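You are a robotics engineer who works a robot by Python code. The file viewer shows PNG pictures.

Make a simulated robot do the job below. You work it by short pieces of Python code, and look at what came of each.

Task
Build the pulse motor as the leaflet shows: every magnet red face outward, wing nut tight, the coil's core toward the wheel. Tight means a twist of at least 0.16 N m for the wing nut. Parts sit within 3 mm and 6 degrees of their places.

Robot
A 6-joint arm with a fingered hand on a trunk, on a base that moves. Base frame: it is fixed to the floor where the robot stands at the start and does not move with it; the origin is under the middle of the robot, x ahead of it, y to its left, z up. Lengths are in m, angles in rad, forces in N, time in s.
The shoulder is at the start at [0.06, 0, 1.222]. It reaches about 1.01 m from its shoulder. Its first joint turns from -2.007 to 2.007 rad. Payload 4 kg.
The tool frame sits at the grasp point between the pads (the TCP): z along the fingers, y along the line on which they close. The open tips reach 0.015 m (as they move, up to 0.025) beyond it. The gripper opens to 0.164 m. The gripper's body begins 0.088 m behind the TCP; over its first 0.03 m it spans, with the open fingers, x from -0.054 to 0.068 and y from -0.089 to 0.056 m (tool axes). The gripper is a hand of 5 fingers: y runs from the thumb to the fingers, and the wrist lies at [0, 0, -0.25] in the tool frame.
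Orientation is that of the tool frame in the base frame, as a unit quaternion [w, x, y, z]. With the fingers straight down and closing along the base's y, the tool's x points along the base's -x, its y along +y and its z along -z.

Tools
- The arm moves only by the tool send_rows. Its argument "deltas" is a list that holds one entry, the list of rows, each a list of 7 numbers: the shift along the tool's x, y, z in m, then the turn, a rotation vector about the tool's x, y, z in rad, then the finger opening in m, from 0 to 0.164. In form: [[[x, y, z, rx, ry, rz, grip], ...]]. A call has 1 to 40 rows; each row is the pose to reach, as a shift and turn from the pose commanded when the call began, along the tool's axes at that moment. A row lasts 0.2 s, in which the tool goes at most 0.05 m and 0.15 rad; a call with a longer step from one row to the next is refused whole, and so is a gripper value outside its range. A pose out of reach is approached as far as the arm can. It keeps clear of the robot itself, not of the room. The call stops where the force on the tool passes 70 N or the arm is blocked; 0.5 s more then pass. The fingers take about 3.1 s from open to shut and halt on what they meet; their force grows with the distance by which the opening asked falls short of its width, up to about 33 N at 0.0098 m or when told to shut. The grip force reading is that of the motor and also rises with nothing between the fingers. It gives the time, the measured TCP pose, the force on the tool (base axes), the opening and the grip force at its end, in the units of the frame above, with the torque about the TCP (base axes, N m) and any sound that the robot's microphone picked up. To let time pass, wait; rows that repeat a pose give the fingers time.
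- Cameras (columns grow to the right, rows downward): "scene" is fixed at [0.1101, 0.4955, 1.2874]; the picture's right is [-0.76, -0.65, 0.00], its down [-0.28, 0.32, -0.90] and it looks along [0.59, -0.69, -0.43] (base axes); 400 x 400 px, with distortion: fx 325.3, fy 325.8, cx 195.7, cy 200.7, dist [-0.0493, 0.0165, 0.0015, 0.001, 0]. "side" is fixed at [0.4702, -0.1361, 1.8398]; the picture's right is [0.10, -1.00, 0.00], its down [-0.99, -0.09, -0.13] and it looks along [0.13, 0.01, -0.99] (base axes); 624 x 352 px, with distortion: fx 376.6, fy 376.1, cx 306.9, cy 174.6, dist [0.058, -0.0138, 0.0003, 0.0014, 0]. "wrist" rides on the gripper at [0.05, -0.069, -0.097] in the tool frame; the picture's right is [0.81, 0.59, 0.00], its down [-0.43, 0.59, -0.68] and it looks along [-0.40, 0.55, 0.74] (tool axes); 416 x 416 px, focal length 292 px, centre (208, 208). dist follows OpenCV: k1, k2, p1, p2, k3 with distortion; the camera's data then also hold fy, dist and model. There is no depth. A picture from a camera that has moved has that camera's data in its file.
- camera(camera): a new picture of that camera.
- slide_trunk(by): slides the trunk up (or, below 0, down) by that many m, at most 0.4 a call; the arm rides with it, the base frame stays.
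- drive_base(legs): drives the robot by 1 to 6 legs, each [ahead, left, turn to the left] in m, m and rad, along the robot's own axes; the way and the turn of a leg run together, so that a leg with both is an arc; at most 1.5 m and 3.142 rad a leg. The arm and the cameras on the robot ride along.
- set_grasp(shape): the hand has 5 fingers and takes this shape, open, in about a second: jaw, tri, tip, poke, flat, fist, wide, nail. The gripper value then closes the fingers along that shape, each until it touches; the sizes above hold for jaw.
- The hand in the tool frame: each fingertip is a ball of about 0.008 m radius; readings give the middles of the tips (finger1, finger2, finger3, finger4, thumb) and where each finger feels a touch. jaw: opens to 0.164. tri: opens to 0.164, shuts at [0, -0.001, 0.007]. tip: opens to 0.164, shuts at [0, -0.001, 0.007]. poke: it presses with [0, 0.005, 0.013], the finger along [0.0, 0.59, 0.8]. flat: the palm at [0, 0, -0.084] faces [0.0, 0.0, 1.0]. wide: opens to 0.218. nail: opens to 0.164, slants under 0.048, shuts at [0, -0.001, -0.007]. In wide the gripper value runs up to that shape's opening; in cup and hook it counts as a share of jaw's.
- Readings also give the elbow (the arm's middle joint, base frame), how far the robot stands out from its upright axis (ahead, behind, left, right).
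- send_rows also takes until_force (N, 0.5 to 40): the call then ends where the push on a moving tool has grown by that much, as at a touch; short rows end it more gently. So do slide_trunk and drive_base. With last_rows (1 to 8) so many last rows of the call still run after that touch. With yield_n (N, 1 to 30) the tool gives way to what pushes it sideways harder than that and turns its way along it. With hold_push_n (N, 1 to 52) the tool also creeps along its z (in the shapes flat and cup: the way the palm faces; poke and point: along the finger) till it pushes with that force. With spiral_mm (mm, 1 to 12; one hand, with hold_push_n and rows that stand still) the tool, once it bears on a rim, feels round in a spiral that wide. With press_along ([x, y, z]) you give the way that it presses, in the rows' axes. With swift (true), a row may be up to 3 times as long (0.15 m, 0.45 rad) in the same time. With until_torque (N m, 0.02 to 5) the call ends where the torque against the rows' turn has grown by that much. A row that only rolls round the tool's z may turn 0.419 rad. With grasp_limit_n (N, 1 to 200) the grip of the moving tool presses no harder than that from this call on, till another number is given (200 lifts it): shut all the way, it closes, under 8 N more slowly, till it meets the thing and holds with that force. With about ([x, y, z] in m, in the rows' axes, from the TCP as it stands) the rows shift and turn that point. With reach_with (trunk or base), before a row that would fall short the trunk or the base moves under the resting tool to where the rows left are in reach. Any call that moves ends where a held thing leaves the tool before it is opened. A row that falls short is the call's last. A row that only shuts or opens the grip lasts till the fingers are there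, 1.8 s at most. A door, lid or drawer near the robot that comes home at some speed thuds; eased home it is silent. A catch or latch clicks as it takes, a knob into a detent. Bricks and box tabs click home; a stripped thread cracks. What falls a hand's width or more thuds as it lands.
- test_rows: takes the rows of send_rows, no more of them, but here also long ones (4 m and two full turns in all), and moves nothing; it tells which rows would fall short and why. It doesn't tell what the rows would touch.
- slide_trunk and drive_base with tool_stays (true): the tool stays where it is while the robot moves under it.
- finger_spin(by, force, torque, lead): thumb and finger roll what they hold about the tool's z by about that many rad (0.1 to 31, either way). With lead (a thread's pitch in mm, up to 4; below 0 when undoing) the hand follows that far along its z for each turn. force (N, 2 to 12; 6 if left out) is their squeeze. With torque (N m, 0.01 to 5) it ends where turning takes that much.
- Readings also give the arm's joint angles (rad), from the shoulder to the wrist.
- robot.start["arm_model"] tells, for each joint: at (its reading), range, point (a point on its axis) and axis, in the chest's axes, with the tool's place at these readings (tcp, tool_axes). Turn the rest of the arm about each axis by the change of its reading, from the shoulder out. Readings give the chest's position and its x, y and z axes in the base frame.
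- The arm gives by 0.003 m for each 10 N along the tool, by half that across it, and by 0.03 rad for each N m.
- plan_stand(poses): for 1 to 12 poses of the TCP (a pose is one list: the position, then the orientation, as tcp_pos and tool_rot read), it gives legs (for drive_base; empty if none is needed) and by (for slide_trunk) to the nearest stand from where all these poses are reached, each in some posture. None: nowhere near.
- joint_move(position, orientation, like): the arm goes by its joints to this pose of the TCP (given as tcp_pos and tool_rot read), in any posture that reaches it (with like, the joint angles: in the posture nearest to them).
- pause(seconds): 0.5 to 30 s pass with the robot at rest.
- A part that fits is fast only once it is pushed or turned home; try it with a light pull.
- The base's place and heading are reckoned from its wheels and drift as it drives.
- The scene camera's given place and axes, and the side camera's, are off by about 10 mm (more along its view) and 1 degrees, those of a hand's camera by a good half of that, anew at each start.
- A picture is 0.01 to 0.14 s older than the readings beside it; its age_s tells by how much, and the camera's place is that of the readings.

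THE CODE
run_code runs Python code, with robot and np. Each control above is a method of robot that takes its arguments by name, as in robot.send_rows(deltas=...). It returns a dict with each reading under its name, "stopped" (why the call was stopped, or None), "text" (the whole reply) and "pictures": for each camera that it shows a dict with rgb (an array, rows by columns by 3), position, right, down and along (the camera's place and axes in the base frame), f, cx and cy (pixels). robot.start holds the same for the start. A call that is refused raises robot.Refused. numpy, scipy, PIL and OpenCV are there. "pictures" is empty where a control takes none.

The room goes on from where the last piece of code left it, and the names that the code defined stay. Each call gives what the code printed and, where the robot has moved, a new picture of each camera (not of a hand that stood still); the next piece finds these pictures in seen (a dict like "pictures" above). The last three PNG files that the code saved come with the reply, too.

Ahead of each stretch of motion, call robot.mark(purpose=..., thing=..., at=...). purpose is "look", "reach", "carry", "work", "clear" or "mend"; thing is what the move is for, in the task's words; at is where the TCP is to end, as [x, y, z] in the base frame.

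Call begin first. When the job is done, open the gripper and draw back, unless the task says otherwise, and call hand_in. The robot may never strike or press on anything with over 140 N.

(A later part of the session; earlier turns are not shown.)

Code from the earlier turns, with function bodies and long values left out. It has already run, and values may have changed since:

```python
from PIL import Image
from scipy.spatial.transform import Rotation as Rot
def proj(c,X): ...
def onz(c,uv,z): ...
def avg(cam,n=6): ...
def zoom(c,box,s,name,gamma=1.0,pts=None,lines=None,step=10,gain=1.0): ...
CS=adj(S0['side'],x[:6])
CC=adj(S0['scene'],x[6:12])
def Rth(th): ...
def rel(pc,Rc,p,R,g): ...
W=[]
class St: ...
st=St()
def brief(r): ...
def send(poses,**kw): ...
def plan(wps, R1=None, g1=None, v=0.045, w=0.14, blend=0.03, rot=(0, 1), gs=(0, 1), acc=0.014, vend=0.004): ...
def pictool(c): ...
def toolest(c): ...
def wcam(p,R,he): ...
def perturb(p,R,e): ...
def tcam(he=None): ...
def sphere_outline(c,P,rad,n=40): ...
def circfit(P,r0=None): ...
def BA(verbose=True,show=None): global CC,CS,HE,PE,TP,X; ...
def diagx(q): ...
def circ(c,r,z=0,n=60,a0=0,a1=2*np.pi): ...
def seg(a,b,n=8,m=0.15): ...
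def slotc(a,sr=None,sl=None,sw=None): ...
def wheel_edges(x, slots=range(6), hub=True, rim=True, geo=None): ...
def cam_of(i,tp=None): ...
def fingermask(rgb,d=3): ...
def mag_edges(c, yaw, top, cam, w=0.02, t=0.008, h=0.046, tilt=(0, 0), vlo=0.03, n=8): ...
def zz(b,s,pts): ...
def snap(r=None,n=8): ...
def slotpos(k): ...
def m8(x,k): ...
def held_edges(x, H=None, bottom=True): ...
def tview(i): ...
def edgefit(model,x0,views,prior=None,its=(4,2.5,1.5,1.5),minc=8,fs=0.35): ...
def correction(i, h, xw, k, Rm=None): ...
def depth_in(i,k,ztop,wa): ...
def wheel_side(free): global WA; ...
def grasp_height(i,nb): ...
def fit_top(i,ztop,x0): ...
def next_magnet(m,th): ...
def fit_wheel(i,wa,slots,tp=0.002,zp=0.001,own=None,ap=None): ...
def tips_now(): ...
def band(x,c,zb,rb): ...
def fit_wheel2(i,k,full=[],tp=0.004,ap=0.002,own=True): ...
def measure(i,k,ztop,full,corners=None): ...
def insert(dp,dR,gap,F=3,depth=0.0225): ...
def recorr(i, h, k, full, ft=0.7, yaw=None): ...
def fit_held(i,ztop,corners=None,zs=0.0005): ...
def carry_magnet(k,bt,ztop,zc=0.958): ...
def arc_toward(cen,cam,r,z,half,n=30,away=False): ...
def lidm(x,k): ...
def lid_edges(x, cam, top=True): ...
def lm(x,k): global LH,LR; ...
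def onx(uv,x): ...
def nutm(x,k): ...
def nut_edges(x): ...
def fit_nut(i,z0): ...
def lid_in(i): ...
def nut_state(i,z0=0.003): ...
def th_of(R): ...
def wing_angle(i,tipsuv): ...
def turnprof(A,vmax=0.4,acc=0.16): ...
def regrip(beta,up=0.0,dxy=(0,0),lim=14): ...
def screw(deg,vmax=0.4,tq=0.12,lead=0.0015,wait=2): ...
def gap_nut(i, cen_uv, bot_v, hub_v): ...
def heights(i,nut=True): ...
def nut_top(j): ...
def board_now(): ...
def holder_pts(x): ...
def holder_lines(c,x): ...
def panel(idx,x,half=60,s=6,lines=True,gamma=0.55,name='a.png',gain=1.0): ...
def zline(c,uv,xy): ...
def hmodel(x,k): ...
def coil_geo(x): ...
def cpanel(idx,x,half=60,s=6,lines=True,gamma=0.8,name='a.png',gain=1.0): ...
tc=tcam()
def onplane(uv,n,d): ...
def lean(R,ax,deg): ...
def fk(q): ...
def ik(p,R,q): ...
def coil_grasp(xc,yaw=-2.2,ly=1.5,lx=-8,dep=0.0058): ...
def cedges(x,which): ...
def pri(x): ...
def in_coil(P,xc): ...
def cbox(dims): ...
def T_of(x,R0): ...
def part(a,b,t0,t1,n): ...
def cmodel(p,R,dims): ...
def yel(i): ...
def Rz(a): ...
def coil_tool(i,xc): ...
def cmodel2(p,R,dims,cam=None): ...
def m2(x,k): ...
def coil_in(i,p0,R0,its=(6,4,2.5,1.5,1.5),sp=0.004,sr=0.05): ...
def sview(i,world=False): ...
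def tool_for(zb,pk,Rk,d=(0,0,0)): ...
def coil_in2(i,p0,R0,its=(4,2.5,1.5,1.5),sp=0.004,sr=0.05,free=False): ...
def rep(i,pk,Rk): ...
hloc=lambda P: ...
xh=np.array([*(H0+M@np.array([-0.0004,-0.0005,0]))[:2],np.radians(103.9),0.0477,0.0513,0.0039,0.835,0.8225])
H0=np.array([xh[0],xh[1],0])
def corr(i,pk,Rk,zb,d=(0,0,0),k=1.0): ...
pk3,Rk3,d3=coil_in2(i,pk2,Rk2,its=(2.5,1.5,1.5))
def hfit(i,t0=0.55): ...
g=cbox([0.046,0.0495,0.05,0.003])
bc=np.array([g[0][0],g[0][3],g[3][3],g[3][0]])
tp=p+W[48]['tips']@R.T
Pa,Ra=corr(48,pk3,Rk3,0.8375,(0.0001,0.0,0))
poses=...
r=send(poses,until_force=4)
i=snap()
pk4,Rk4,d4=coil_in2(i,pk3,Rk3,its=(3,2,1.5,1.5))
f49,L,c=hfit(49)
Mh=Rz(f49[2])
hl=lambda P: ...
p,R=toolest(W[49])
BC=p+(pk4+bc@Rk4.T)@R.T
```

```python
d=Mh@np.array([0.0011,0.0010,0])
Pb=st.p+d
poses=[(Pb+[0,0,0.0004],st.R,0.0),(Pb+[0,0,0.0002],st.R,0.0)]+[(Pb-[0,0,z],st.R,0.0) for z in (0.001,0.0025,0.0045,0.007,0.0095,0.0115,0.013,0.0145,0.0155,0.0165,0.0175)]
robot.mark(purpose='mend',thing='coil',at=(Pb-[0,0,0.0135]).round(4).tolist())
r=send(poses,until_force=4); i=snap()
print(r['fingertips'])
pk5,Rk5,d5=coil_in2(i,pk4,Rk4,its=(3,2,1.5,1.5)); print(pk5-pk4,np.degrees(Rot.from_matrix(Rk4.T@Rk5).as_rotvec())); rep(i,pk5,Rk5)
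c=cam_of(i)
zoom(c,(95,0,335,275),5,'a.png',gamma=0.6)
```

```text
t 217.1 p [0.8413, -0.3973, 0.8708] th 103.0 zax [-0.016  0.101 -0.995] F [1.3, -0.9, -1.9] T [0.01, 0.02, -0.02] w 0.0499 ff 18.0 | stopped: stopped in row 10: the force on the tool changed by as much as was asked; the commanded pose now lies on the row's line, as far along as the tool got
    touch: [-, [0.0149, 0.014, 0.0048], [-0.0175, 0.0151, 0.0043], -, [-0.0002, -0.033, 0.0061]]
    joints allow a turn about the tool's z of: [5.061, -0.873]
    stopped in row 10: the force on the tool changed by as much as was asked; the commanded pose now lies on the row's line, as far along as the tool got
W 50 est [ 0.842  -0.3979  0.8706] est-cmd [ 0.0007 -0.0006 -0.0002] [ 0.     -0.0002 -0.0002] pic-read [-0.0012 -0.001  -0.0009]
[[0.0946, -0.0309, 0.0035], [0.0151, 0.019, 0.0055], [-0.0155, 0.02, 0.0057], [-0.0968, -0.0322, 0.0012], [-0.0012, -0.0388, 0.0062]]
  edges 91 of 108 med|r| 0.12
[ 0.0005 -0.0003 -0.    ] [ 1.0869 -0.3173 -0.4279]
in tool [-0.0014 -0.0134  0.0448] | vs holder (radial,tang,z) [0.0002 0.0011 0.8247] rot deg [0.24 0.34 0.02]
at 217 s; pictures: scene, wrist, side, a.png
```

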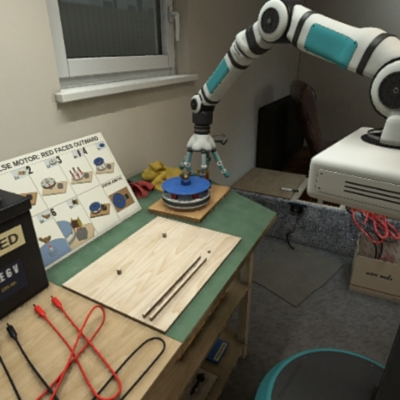

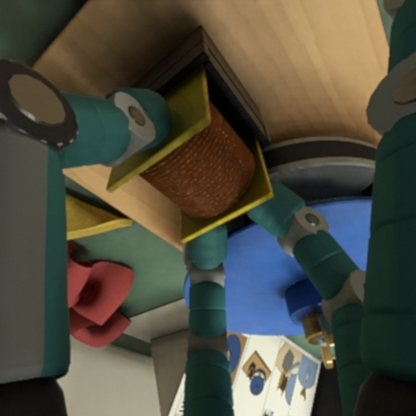

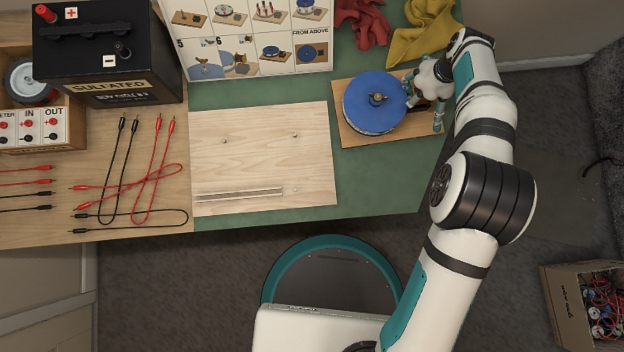

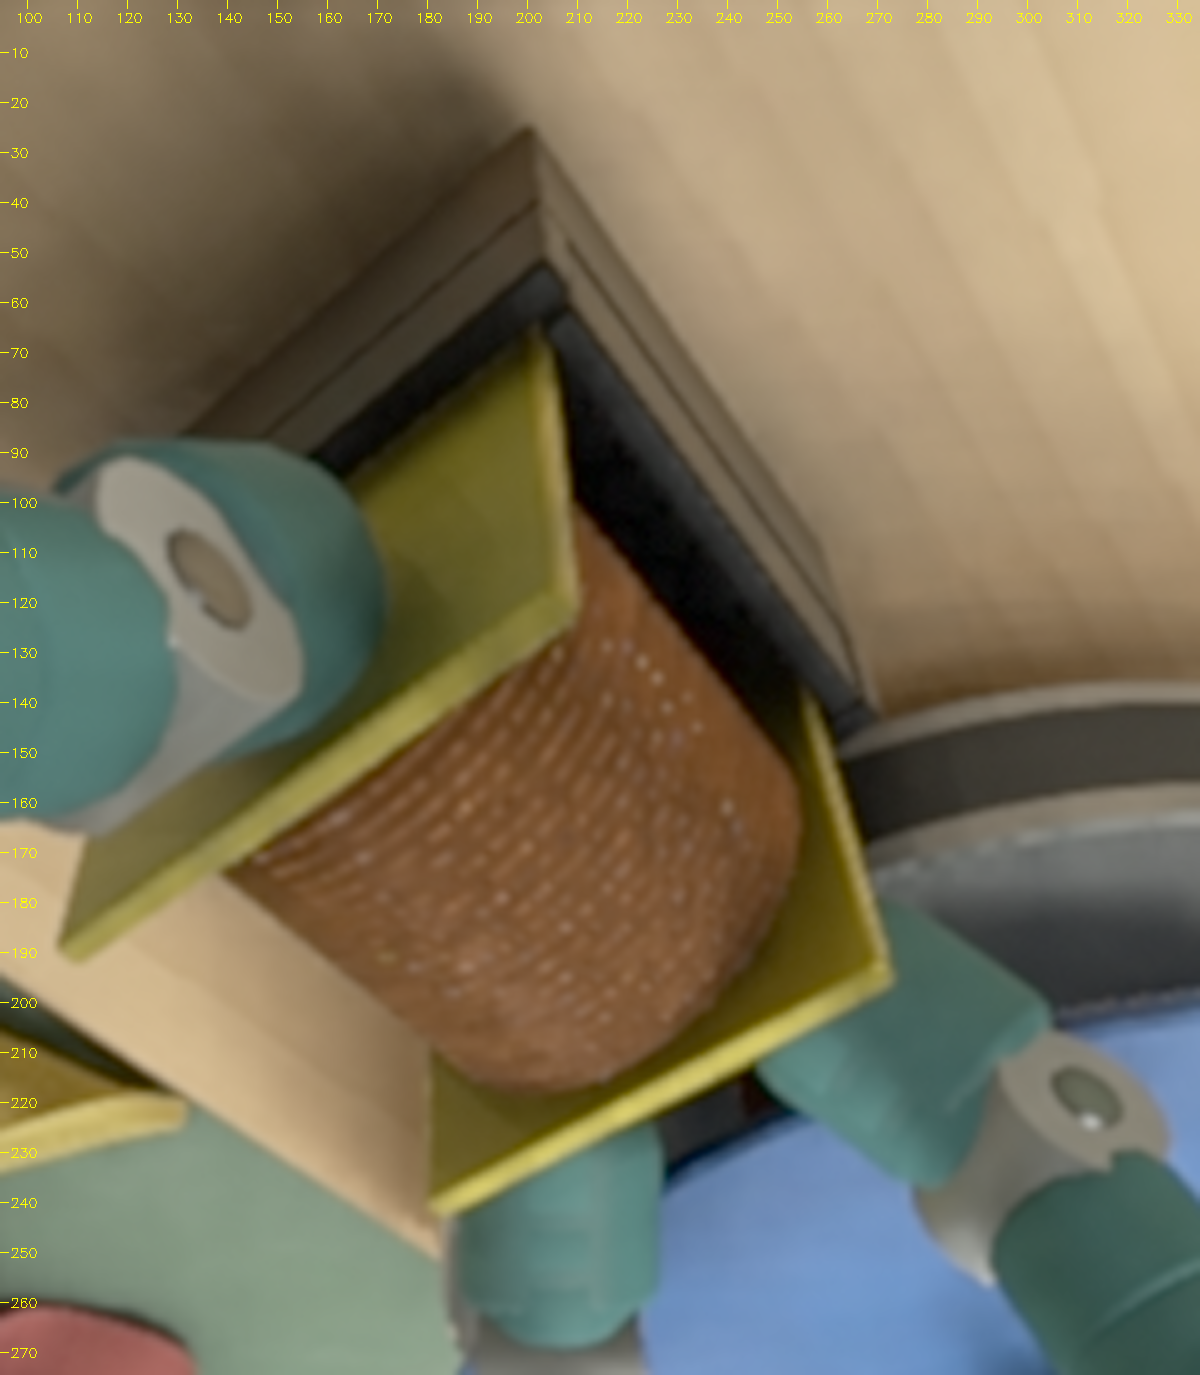

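```python
Pc=st.p.copy(); dv=Mh@np.array([-0.0002,-0.0004,0])
robot.mark(purpose='work',thing='coil',at=(Pc-[0,0,0.001]).round(4).tolist())
r=send([(Pc+dv-[0,0,z],st.R,0.0) for z in (0.0008,0.0016,0.0024,0.0032,0.004,0.0048)],until_force=7); i=snap()
print(r['fingertips'])
pk6,Rk6,d6=coil_in2(i,pk5,Rk5,its=(3,2,1.5,1.5)); print(pk6-pk5,np.degrees(Rot.from_matrix(Rk5.T@Rk6).as_rotvec())); rep(i,pk6,Rk6)
f51,L,c=hfit(i)
p,R=toolest(W[i]); tp=p+W[i]['tips']@R.T; print('tips r from shaft',np.linalg.norm(tp[:,:2]-[0.8162,-0.2855],axis=1).round(4),'z',tp[:,2].round(4))
print('tips in coil',((W[i]['tips']-pk6)@Rk6).round(4))
zoom(c,(95,0,335,275),5,'a.png',gamma=0.6)
```

```text
t 218.9 p [0.8415, -0.3975, 0.8707] th 102.9 zax [-0.015  0.101 -0.995] F [0.9, -1.8, -0.8] T [0.0, -0.01, -0.02] w 0.0497 ff 17.7 | stopped: stopped in row 6: the force on the tool changed by as much as was asked; the commanded pose now lies on the row's line, as far along as the tool got
    touch: [-, [0.0155, 0.0141, 0.0044], [-0.0173, 0.0151, 0.0055], -, [0.0003, -0.0322, 0.0062]]
    joints allow a turn about the tool's z of: [5.061, -0.873]
    stopped in row 6: the force on the tool changed by as much as was asked; the commanded pose now lies on the row's line, as far along as the tool got
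W 51 est [ 0.8422 -0.3981  0.8705] est-cmd [ 0.0007 -0.0006 -0.0002] [0.0004 0.     0.0006] pic-read [-0.0012 -0.0009 -0.001 ]
[[0.0946, -0.0309, 0.0035], [0.0143, 0.0202, 0.0063], [-0.0155, 0.0206, 0.006], [-0.0968, -0.0322, 0.0012], [-0.0003, -0.0372, 0.0055]]
  edges 98 of 108 med|r| 0.23
[ 0.0005 -0.0014 -0.0013] [-0.2583  1.1684 -0.0776]
in tool [-0.0009 -0.0148  0.0434] | vs holder (radial,tang,z) [-0.0015  0.0016  0.8257] rot deg [-0.    1.49 -0.12]
  edges 55 of 58 med|r| 0.22
51 holder [0.0005 0.0004 0.    ] 104.28
tips r from shaft [0.1738 0.0959 0.0958 0.1766 0.152 ] z [0.8631 0.8661 0.8667 0.8667 0.8612]
tips in coil [[-0.0193  0.0961  0.0369]
 [ 0.0302  0.0149  0.0412]
 [ 0.0301 -0.0149  0.0418]
 [-0.0244 -0.0952  0.0403]
 [-0.027   0.0013  0.0348]]
at 219 s; pictures: scene, wrist, side, a.png
```

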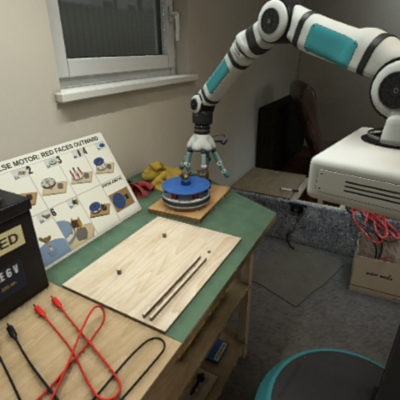

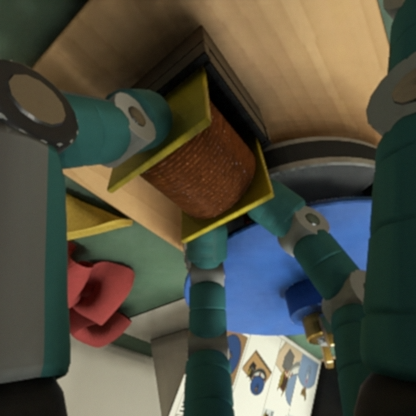

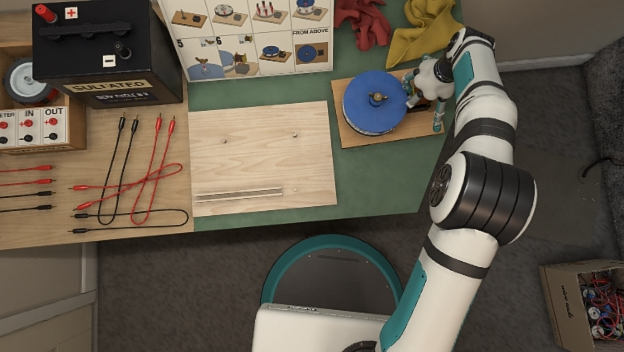

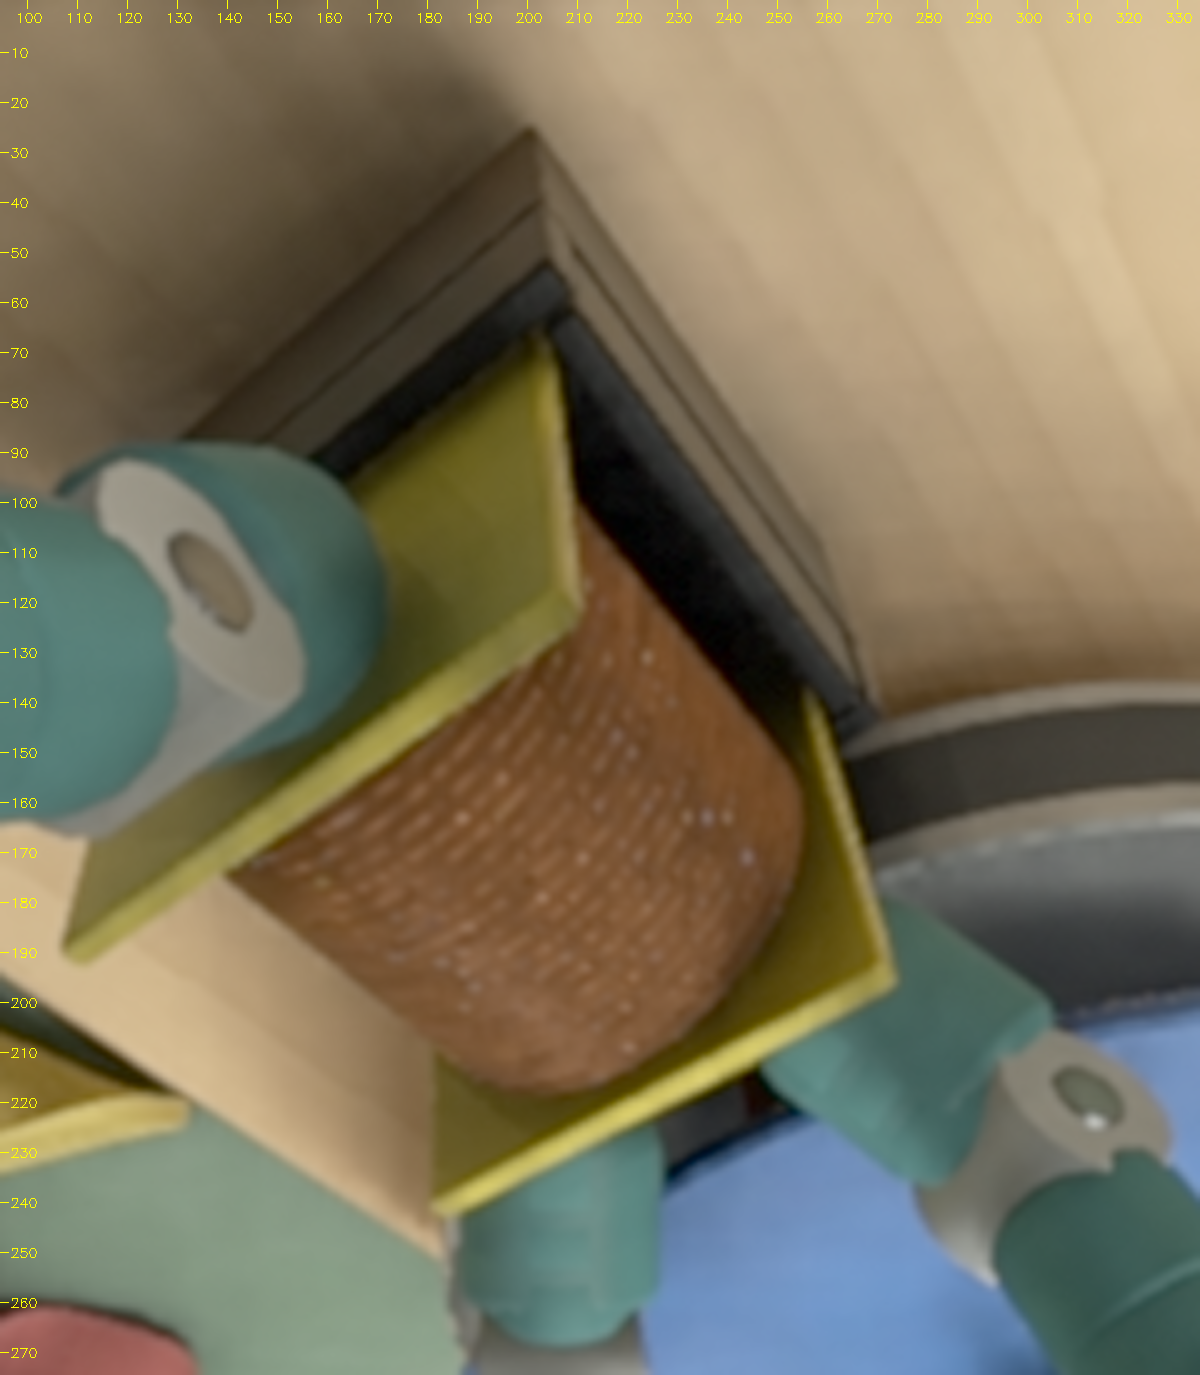

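```python
Pr=st.p.copy(); back=-st.R[:,1]*np.array([1,1,0]); back/=np.linalg.norm(back)
robot.mark(purpose='clear',thing='coil',at=(Pr+0.0065*back+[0,0,0.04]).round(4).tolist())
r=send([(Pr+back*s,st.R,g) for s,g in ((0.0004,0.034),(0.001,0.034),(0.0019,0.038),(0.003,0.042),(0.004,0.046))],until_force=6); i=snap()
print(r['fingertips'])
p,R=toolest(W[i]); tp=p+W[i]['tips']@R.T; print('tips r from shaft',np.linalg.norm(tp[:,:2]-[0.8162,-0.2855],axis=1).round(4),'z',tp[:,2].round(4)); print(hloc(tp).round(4))
zoom(W[i],(95,0,335,275),5,'a.png',gamma=0.6)
```

```text
t 220.4 p [0.8427, -0.399, 0.8699] th 103.0 zax [-0.018  0.103 -0.995] F [-0.6, 2.6, -3.5] T [0.11, 0.06, -0.08] w 0.0495 ff 13.1 | stopped: None
    touch: [-, [0.0158, 0.0156, 0.0069], [-0.0163, 0.0164, 0.0053], -, [-0.0005, -0.032, 0.006]]
    joints allow a turn about the tool's z of: [5.061, -0.873]
W 52 est [ 0.8423 -0.399   0.87  ] est-cmd [-0.0001  0.0024 -0.0007] [0.0024 0.0032 0.003 ] pic-read [-0.0033  0.0003 -0.0002]
[[0.0946, -0.0309, 0.0035], [0.0153, 0.0202, 0.006], [-0.0155, 0.0206, 0.006], [-0.0968, -0.0322, 0.0012], [-0.0003, -0.0372, 0.0055]]
tips r from shaft [0.1747 0.097  0.0966 0.1771 0.1529] z [0.8629 0.8661 0.8663 0.8659 0.8607]
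[[-0.021   0.0977  0.8629]
 [ 0.0289  0.0177  0.8661]
 [ 0.0289 -0.0131  0.8663]
 [-0.0254 -0.0936  0.8659]
 [-0.0284  0.0029  0.8607]]
at 220 s; pictures: scene, wrist, side, a.png
```

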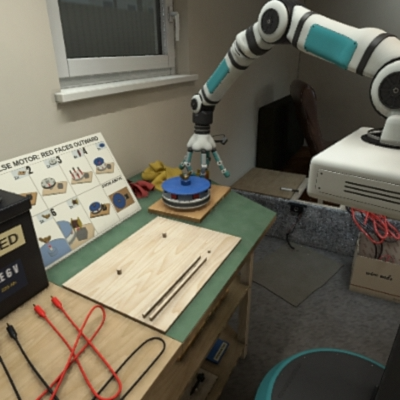

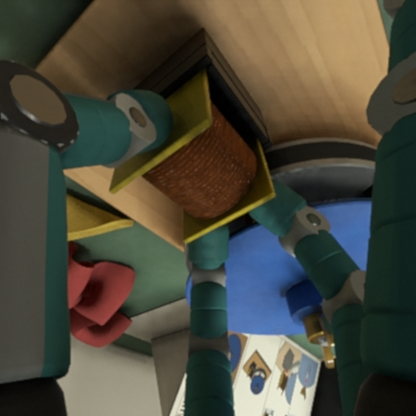

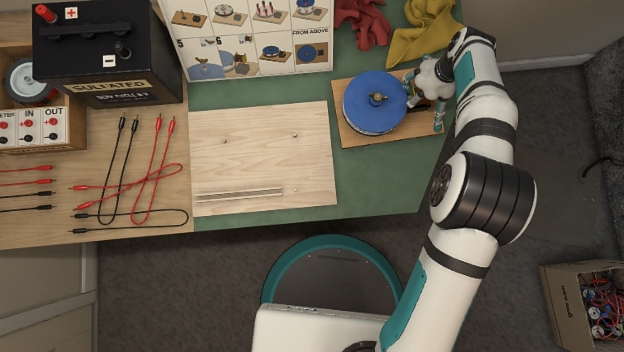

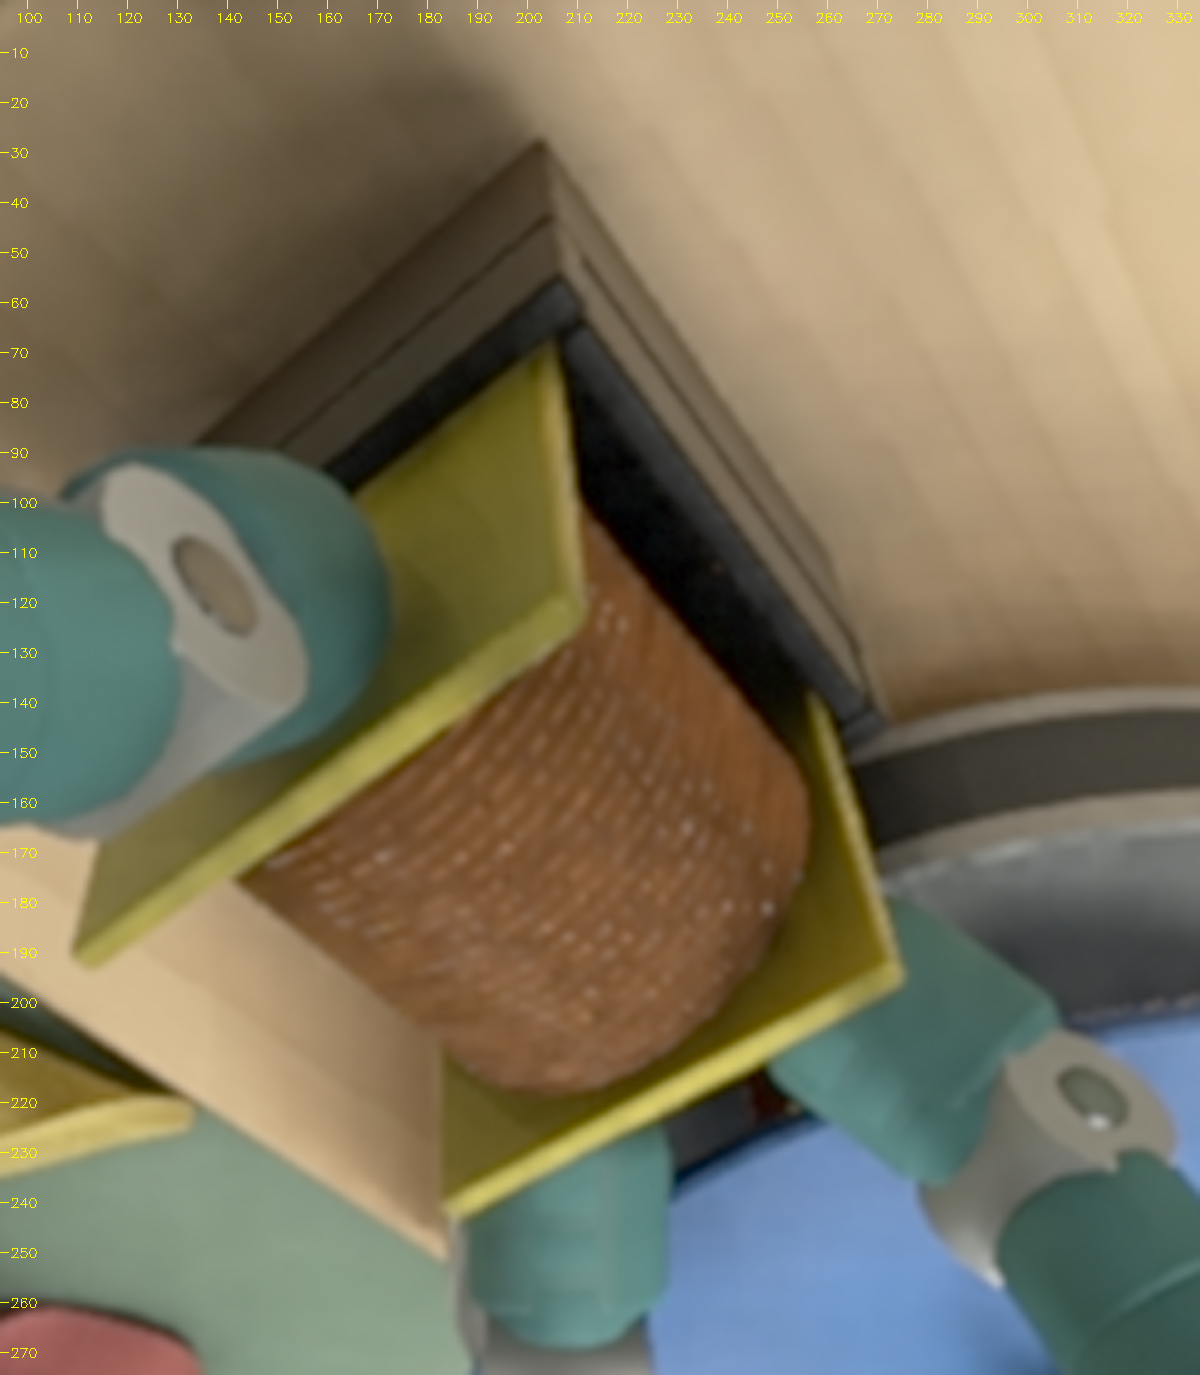

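```python
r=send([(Pr+back*0.0042,st.R,0.050),(Pr+back*0.0045,st.R,0.054)]); i=snap()
print(r['fingertips'])
p,R=toolest(W[i]); tp=p+W[i]['tips']@R.T; print('tips r from shaft',np.linalg.norm(tp[:,:2]-[0.8162,-0.2855],axis=1).round(4),'z',tp[:,2].round(4)); print(hloc(tp).round(4))
zoom(W[i],(95,0,335,275),5,'a.png',gamma=0.6)
```

```text
t 221.3 p [0.8433, -0.4004, 0.8703] th 103.0 zax [-0.016  0.101 -0.995] F [0.5, 1.9, 0.7] T [0.01, -0.03, 0.0] w 0.0536 ff 0.1 | stopped: None
    touch: [-, [0.0166, 0.016, 0.0061], [-0.0176, 0.017, 0.0059], -, -]
    joints allow a turn about the tool's z of: [5.061, -0.873]
W 53 est [ 0.8436 -0.4006  0.8711] est-cmd [0.0011 0.0013 0.0004] [-0.0007 -0.001   0.0024] pic-read [-0.002  -0.0001  0.0011]
[[0.0981, -0.0308, 0.0011], [0.0173, 0.0239, 0.0065], [-0.0171, 0.0247, 0.0067], [-0.1005, -0.0329, 0.0001], [-0.0001, -0.0394, 0.0062]]
tips r from shaft [0.1778 0.0953 0.0948 0.1819 0.1569] z [0.8661 0.8669 0.8671 0.8685 0.861 ]
[[-0.0229  0.1004  0.8661]
 [ 0.0308  0.0187  0.8669]
 [ 0.0311 -0.0157  0.8671]
 [-0.0282 -0.0981  0.8685]
 [-0.0325  0.0023  0.861 ]]
at 221 s; pictures: scene, wrist, side, a.png
```

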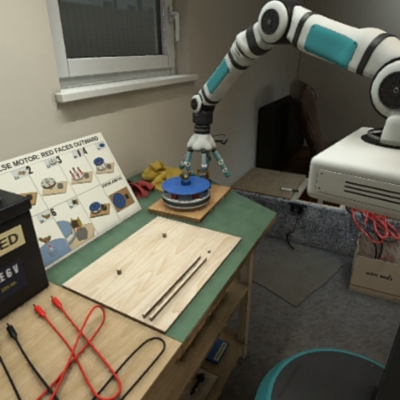

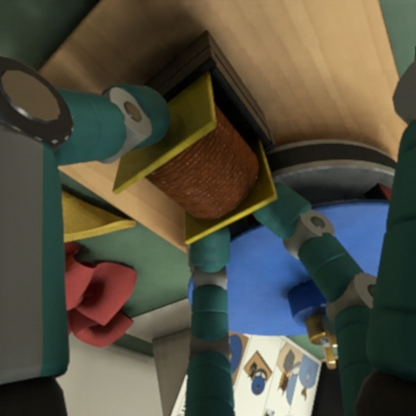

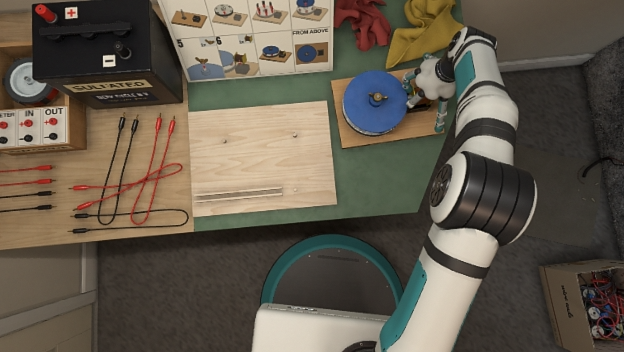

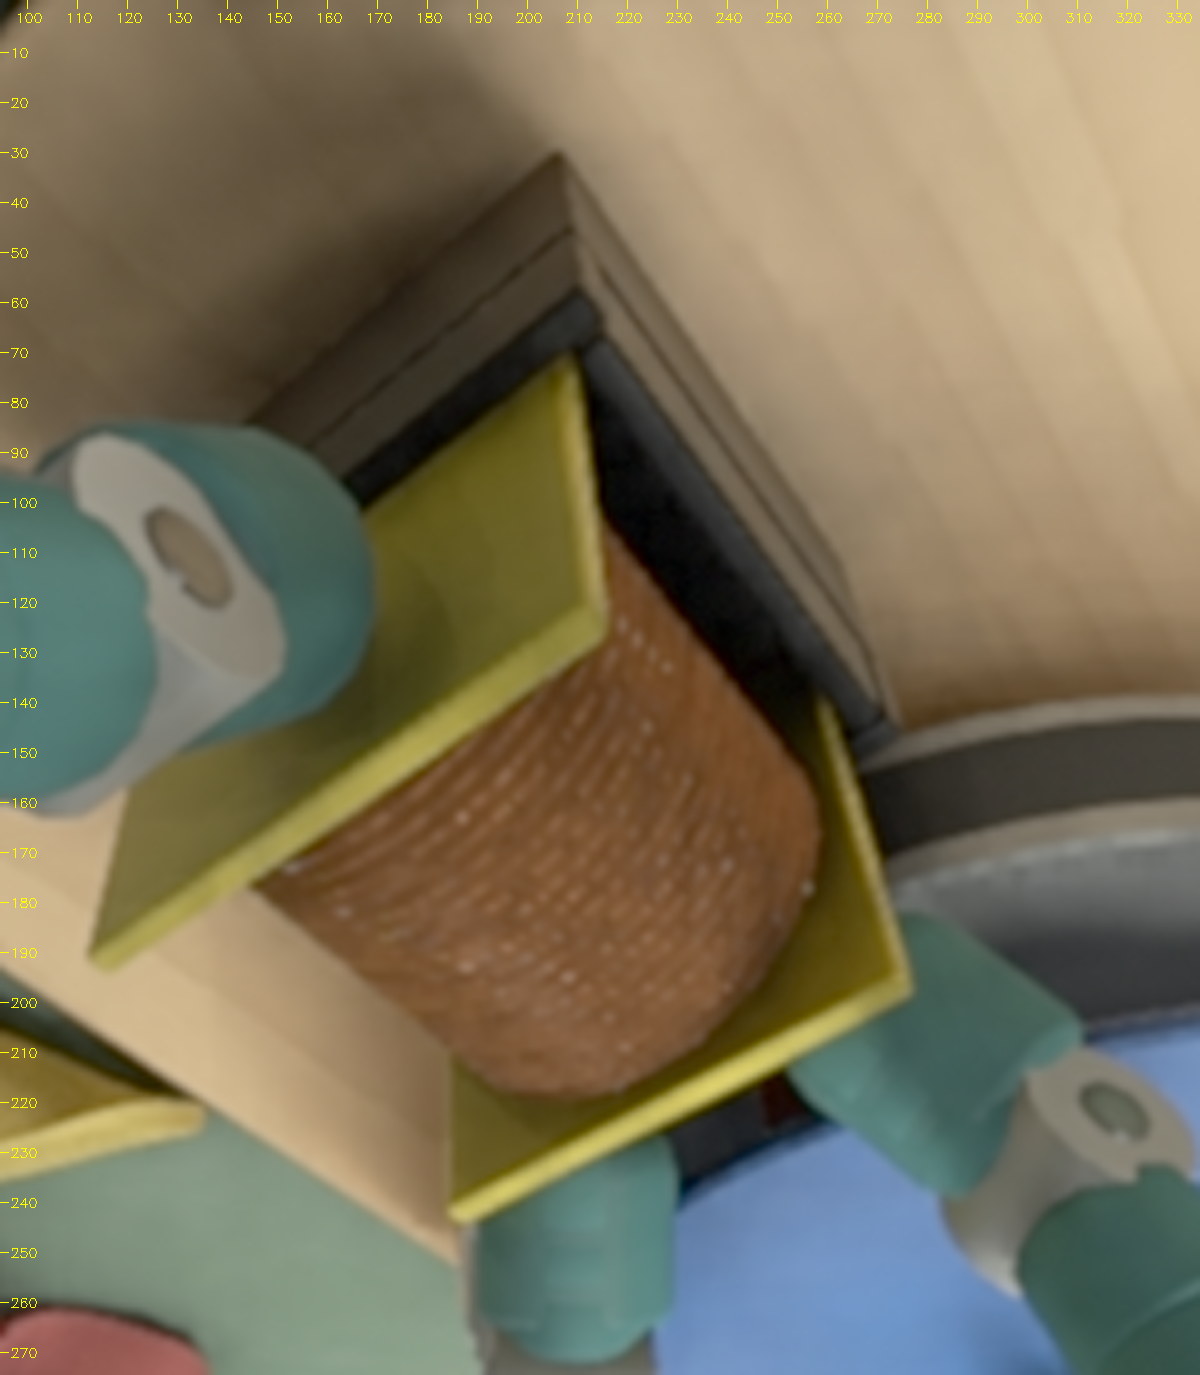

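```python
Pq=Pr+back*0.0026
first=[(Pq+[0,0,z],st.R,g) for z,g in ((0.0003,0.054),(0.002,0.054),(0.006,0.054),(0.012,0.054),(0.021,0.058),(0.034,0.064),(0.052,0.072))]
sp,sR,sg=st.p.copy(),st.R.copy(),st.g
st.p,st.g=first[-1][0],0.072
Pend=np.array([0.64,-0.40,1.01])
rest=plan([Pq+[0,0,0.115],Pend],Rth(65),0.164,v=0.04,blend=0.04,rot=(0.15,1),gs=(0.1,1))
st.p,st.R,st.g=sp,sR,sg
poses=first+rest
for p_,R_,g_ in poses: print(p_.round(3),round(th_of(R_),1),round(g_,3))
print(robot.test_rows(deltas=[[rel(st.p,st.R,p_,R_,g_) for p_,R_,g_ in poses]])['text'].split('\n')[0])
robot.mark(purpose='clear',thing='coil',at=Pend.tolist())
r=send(poses); i=snap()
S=dict(CS,rgb=avg('side',12)['rgb']); C=dict(CC,rgb=avg('scene',12)['rgb'])
g=[H0+[0,0,0.8235]+q@Rz(xh[2]).T for q in cbox([0.046,0.0495,0.05,0.003])]
zoom(S,(325,55,455,155),10,'b.png',gamma=0.7,lines=[proj(S,g[0][1:3]),proj(S,g[3][1:3]),proj(S,circ((0.8162,-0.2855),0.0845,0.868))])
zoom(C,(140,150,250,240),11,'c.png',gamma=0.8)
zoom(W[i],(0,80,300,340),4,'a.png',gamma=0.7,step=20)
```

```text
[ 0.842 -0.4    0.871] 102.9 0.054
[ 0.842 -0.4    0.873] 102.9 0.054
[ 0.842 -0.4    0.877] 102.9 0.054
[ 0.842 -0.4    0.883] 102.9 0.054
[ 0.842 -0.4    0.892] 102.9 0.058
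[ 0.842 -0.4    0.905] 102.9 0.064
[ 0.842 -0.4    0.923] 102.9 0.072
[ 0.842 -0.4    0.936] 102.9 0.072
[ 0.84  -0.4    0.962] 102.7 0.078
[ 0.816 -0.4    0.987] 96.3 0.092
[ 0.78  -0.4    0.993] 89.7 0.107
[ 0.742 -0.4    0.998] 83.1 0.122
[ 0.705 -0.4    1.002] 76.6 0.137
[ 0.672 -0.4    1.006] 70.6 0.151
[ 0.65  -0.4    1.009] 66.7 0.16
[ 0.64 -0.4   1.01] 65.0 0.164
every row is in reach
t 225.0 p [0.6405, -0.402, 1.0088] th 65.2 zax [ 0.005  0.003 -1.   ] F [-0.1, 0.0, 0.7] T [-0.01, 0.0, 0.0] w 0.1155 ff 0.2 | stopped: None
    joints allow a turn about the tool's z of: [4.363, -1.571]
W 54 est [ 0.6404 -0.401   1.009 ] est-cmd [ 0.0004 -0.001  -0.001 ] [ 0.0045 -0.0029  0.0047] pic-read [-0.0027  0.0023 -0.    ]
at 226 s; pictures: scene, wrist, side, b.png, c.png, a.png
```

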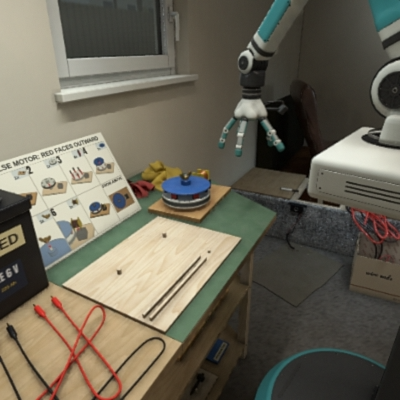

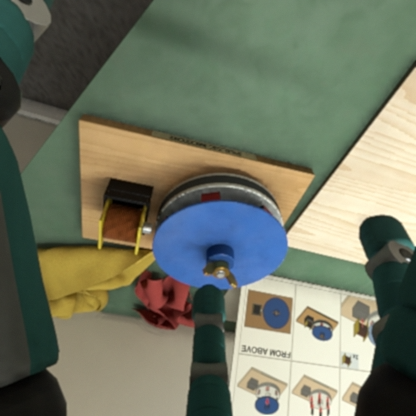

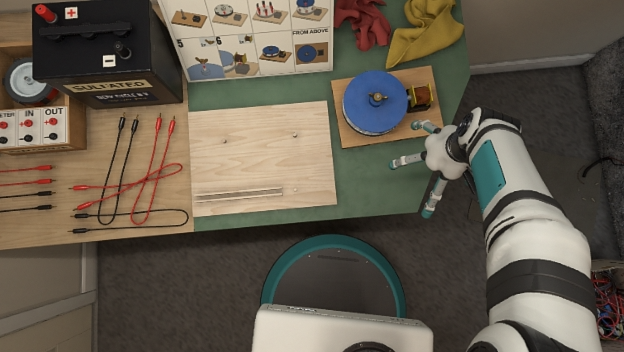

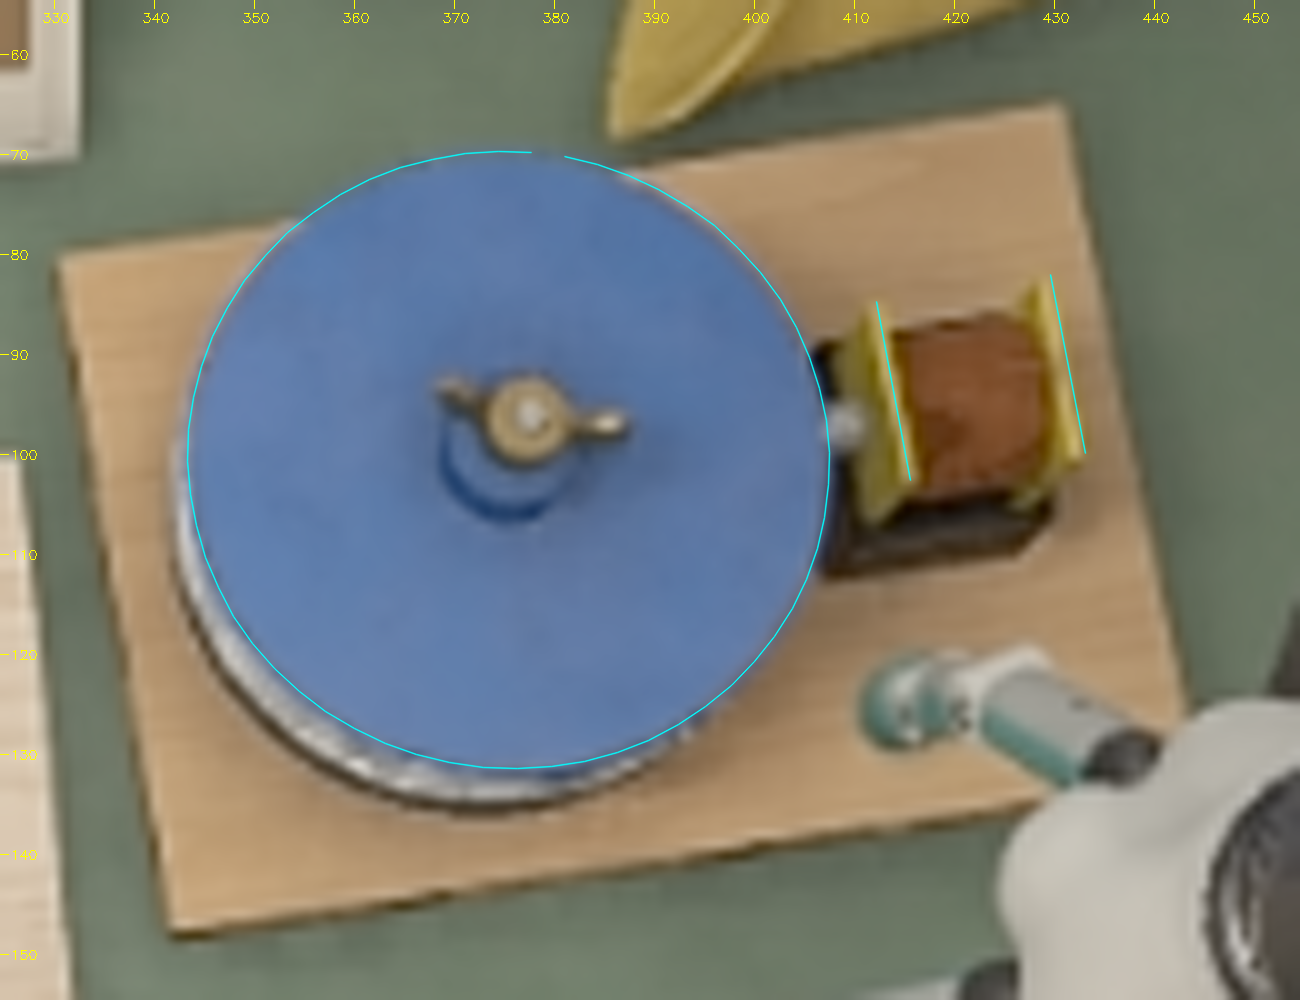

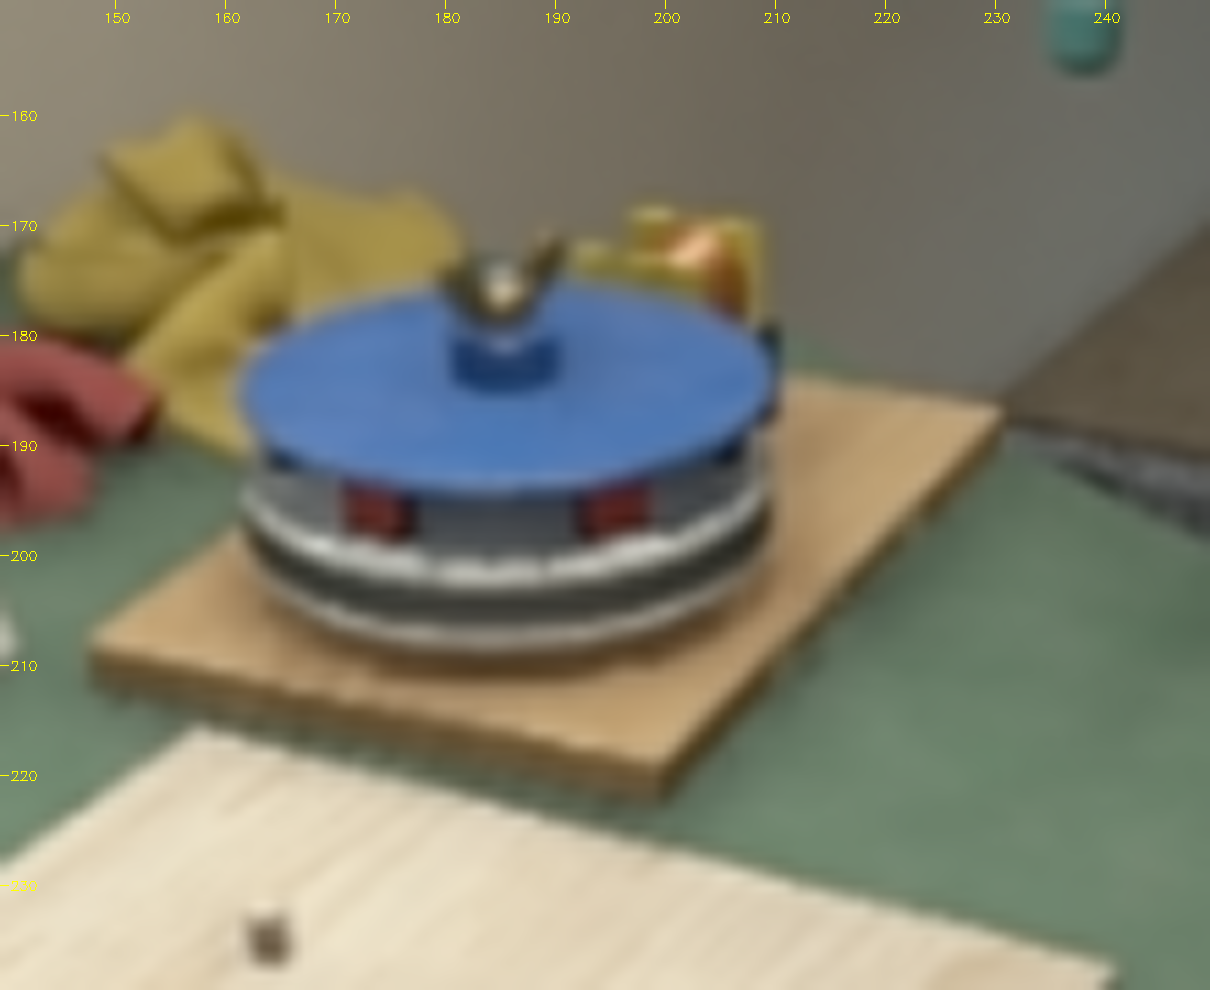

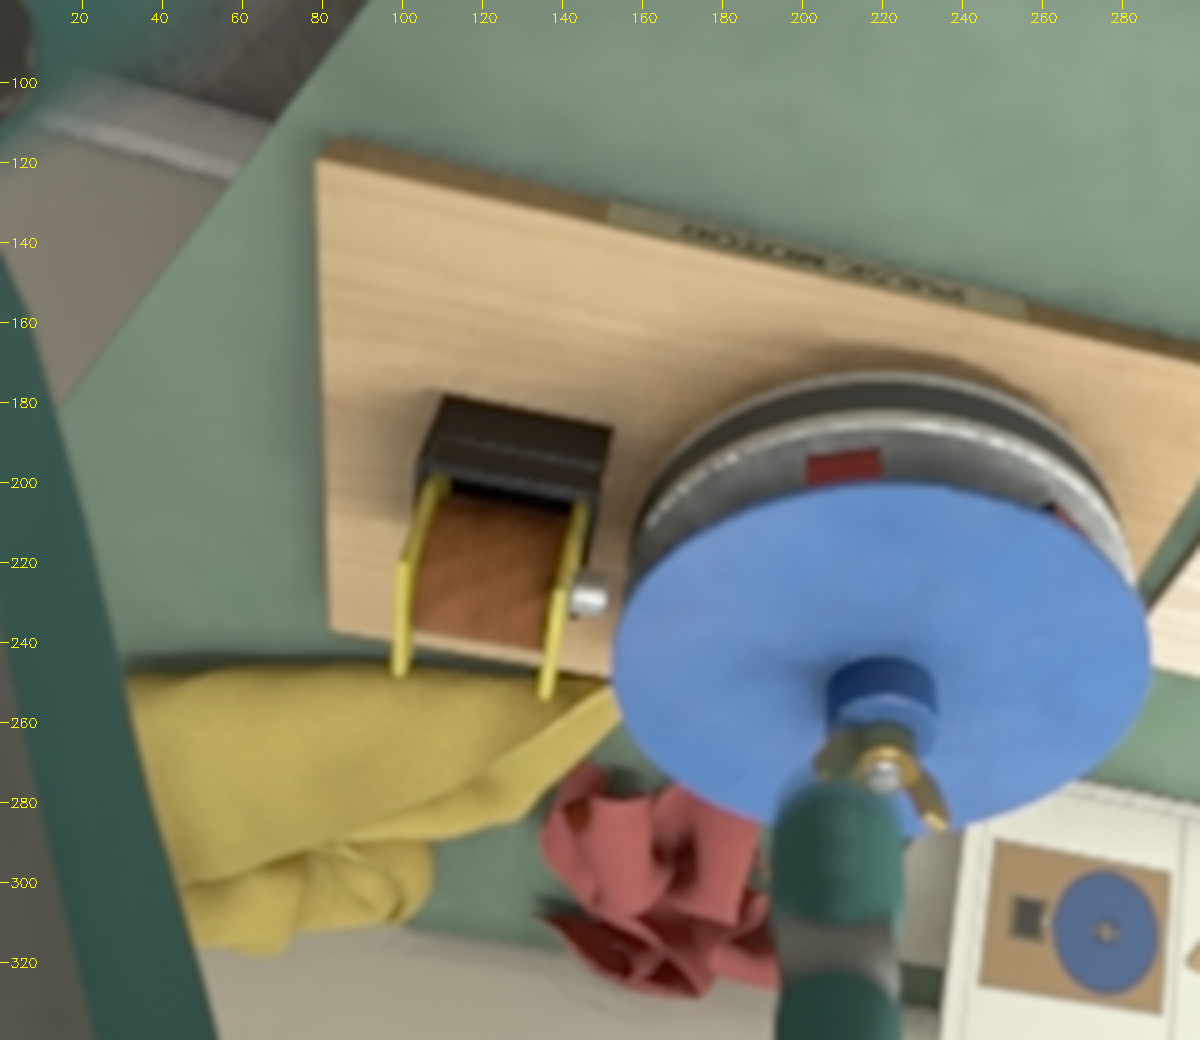

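```python
c=cam_of(54)
zoom(c,(85,165,170,265),13,'a.png',gamma=0.7,lines=[proj(c,q) for q in g]+holder_lines(c,xh)[1:])
s0=robot.start['pictures']['side']['rgb']; c0=robot.start['pictures']['scene']['rgb']
Image.fromarray(np.vstack([s0,S['rgb'].astype(np.uint8)])).resize((1248,1408)).save('b.png')
Image.fromarray(np.hstack([c0,C['rgb'].astype(np.uint8)])).resize((1600,800)).save('c.png')
print(robot.camera(camera='side').get('gripper_width'))
```

```text
None
at 226 s; pictures: a.png, b.png, c.png
```

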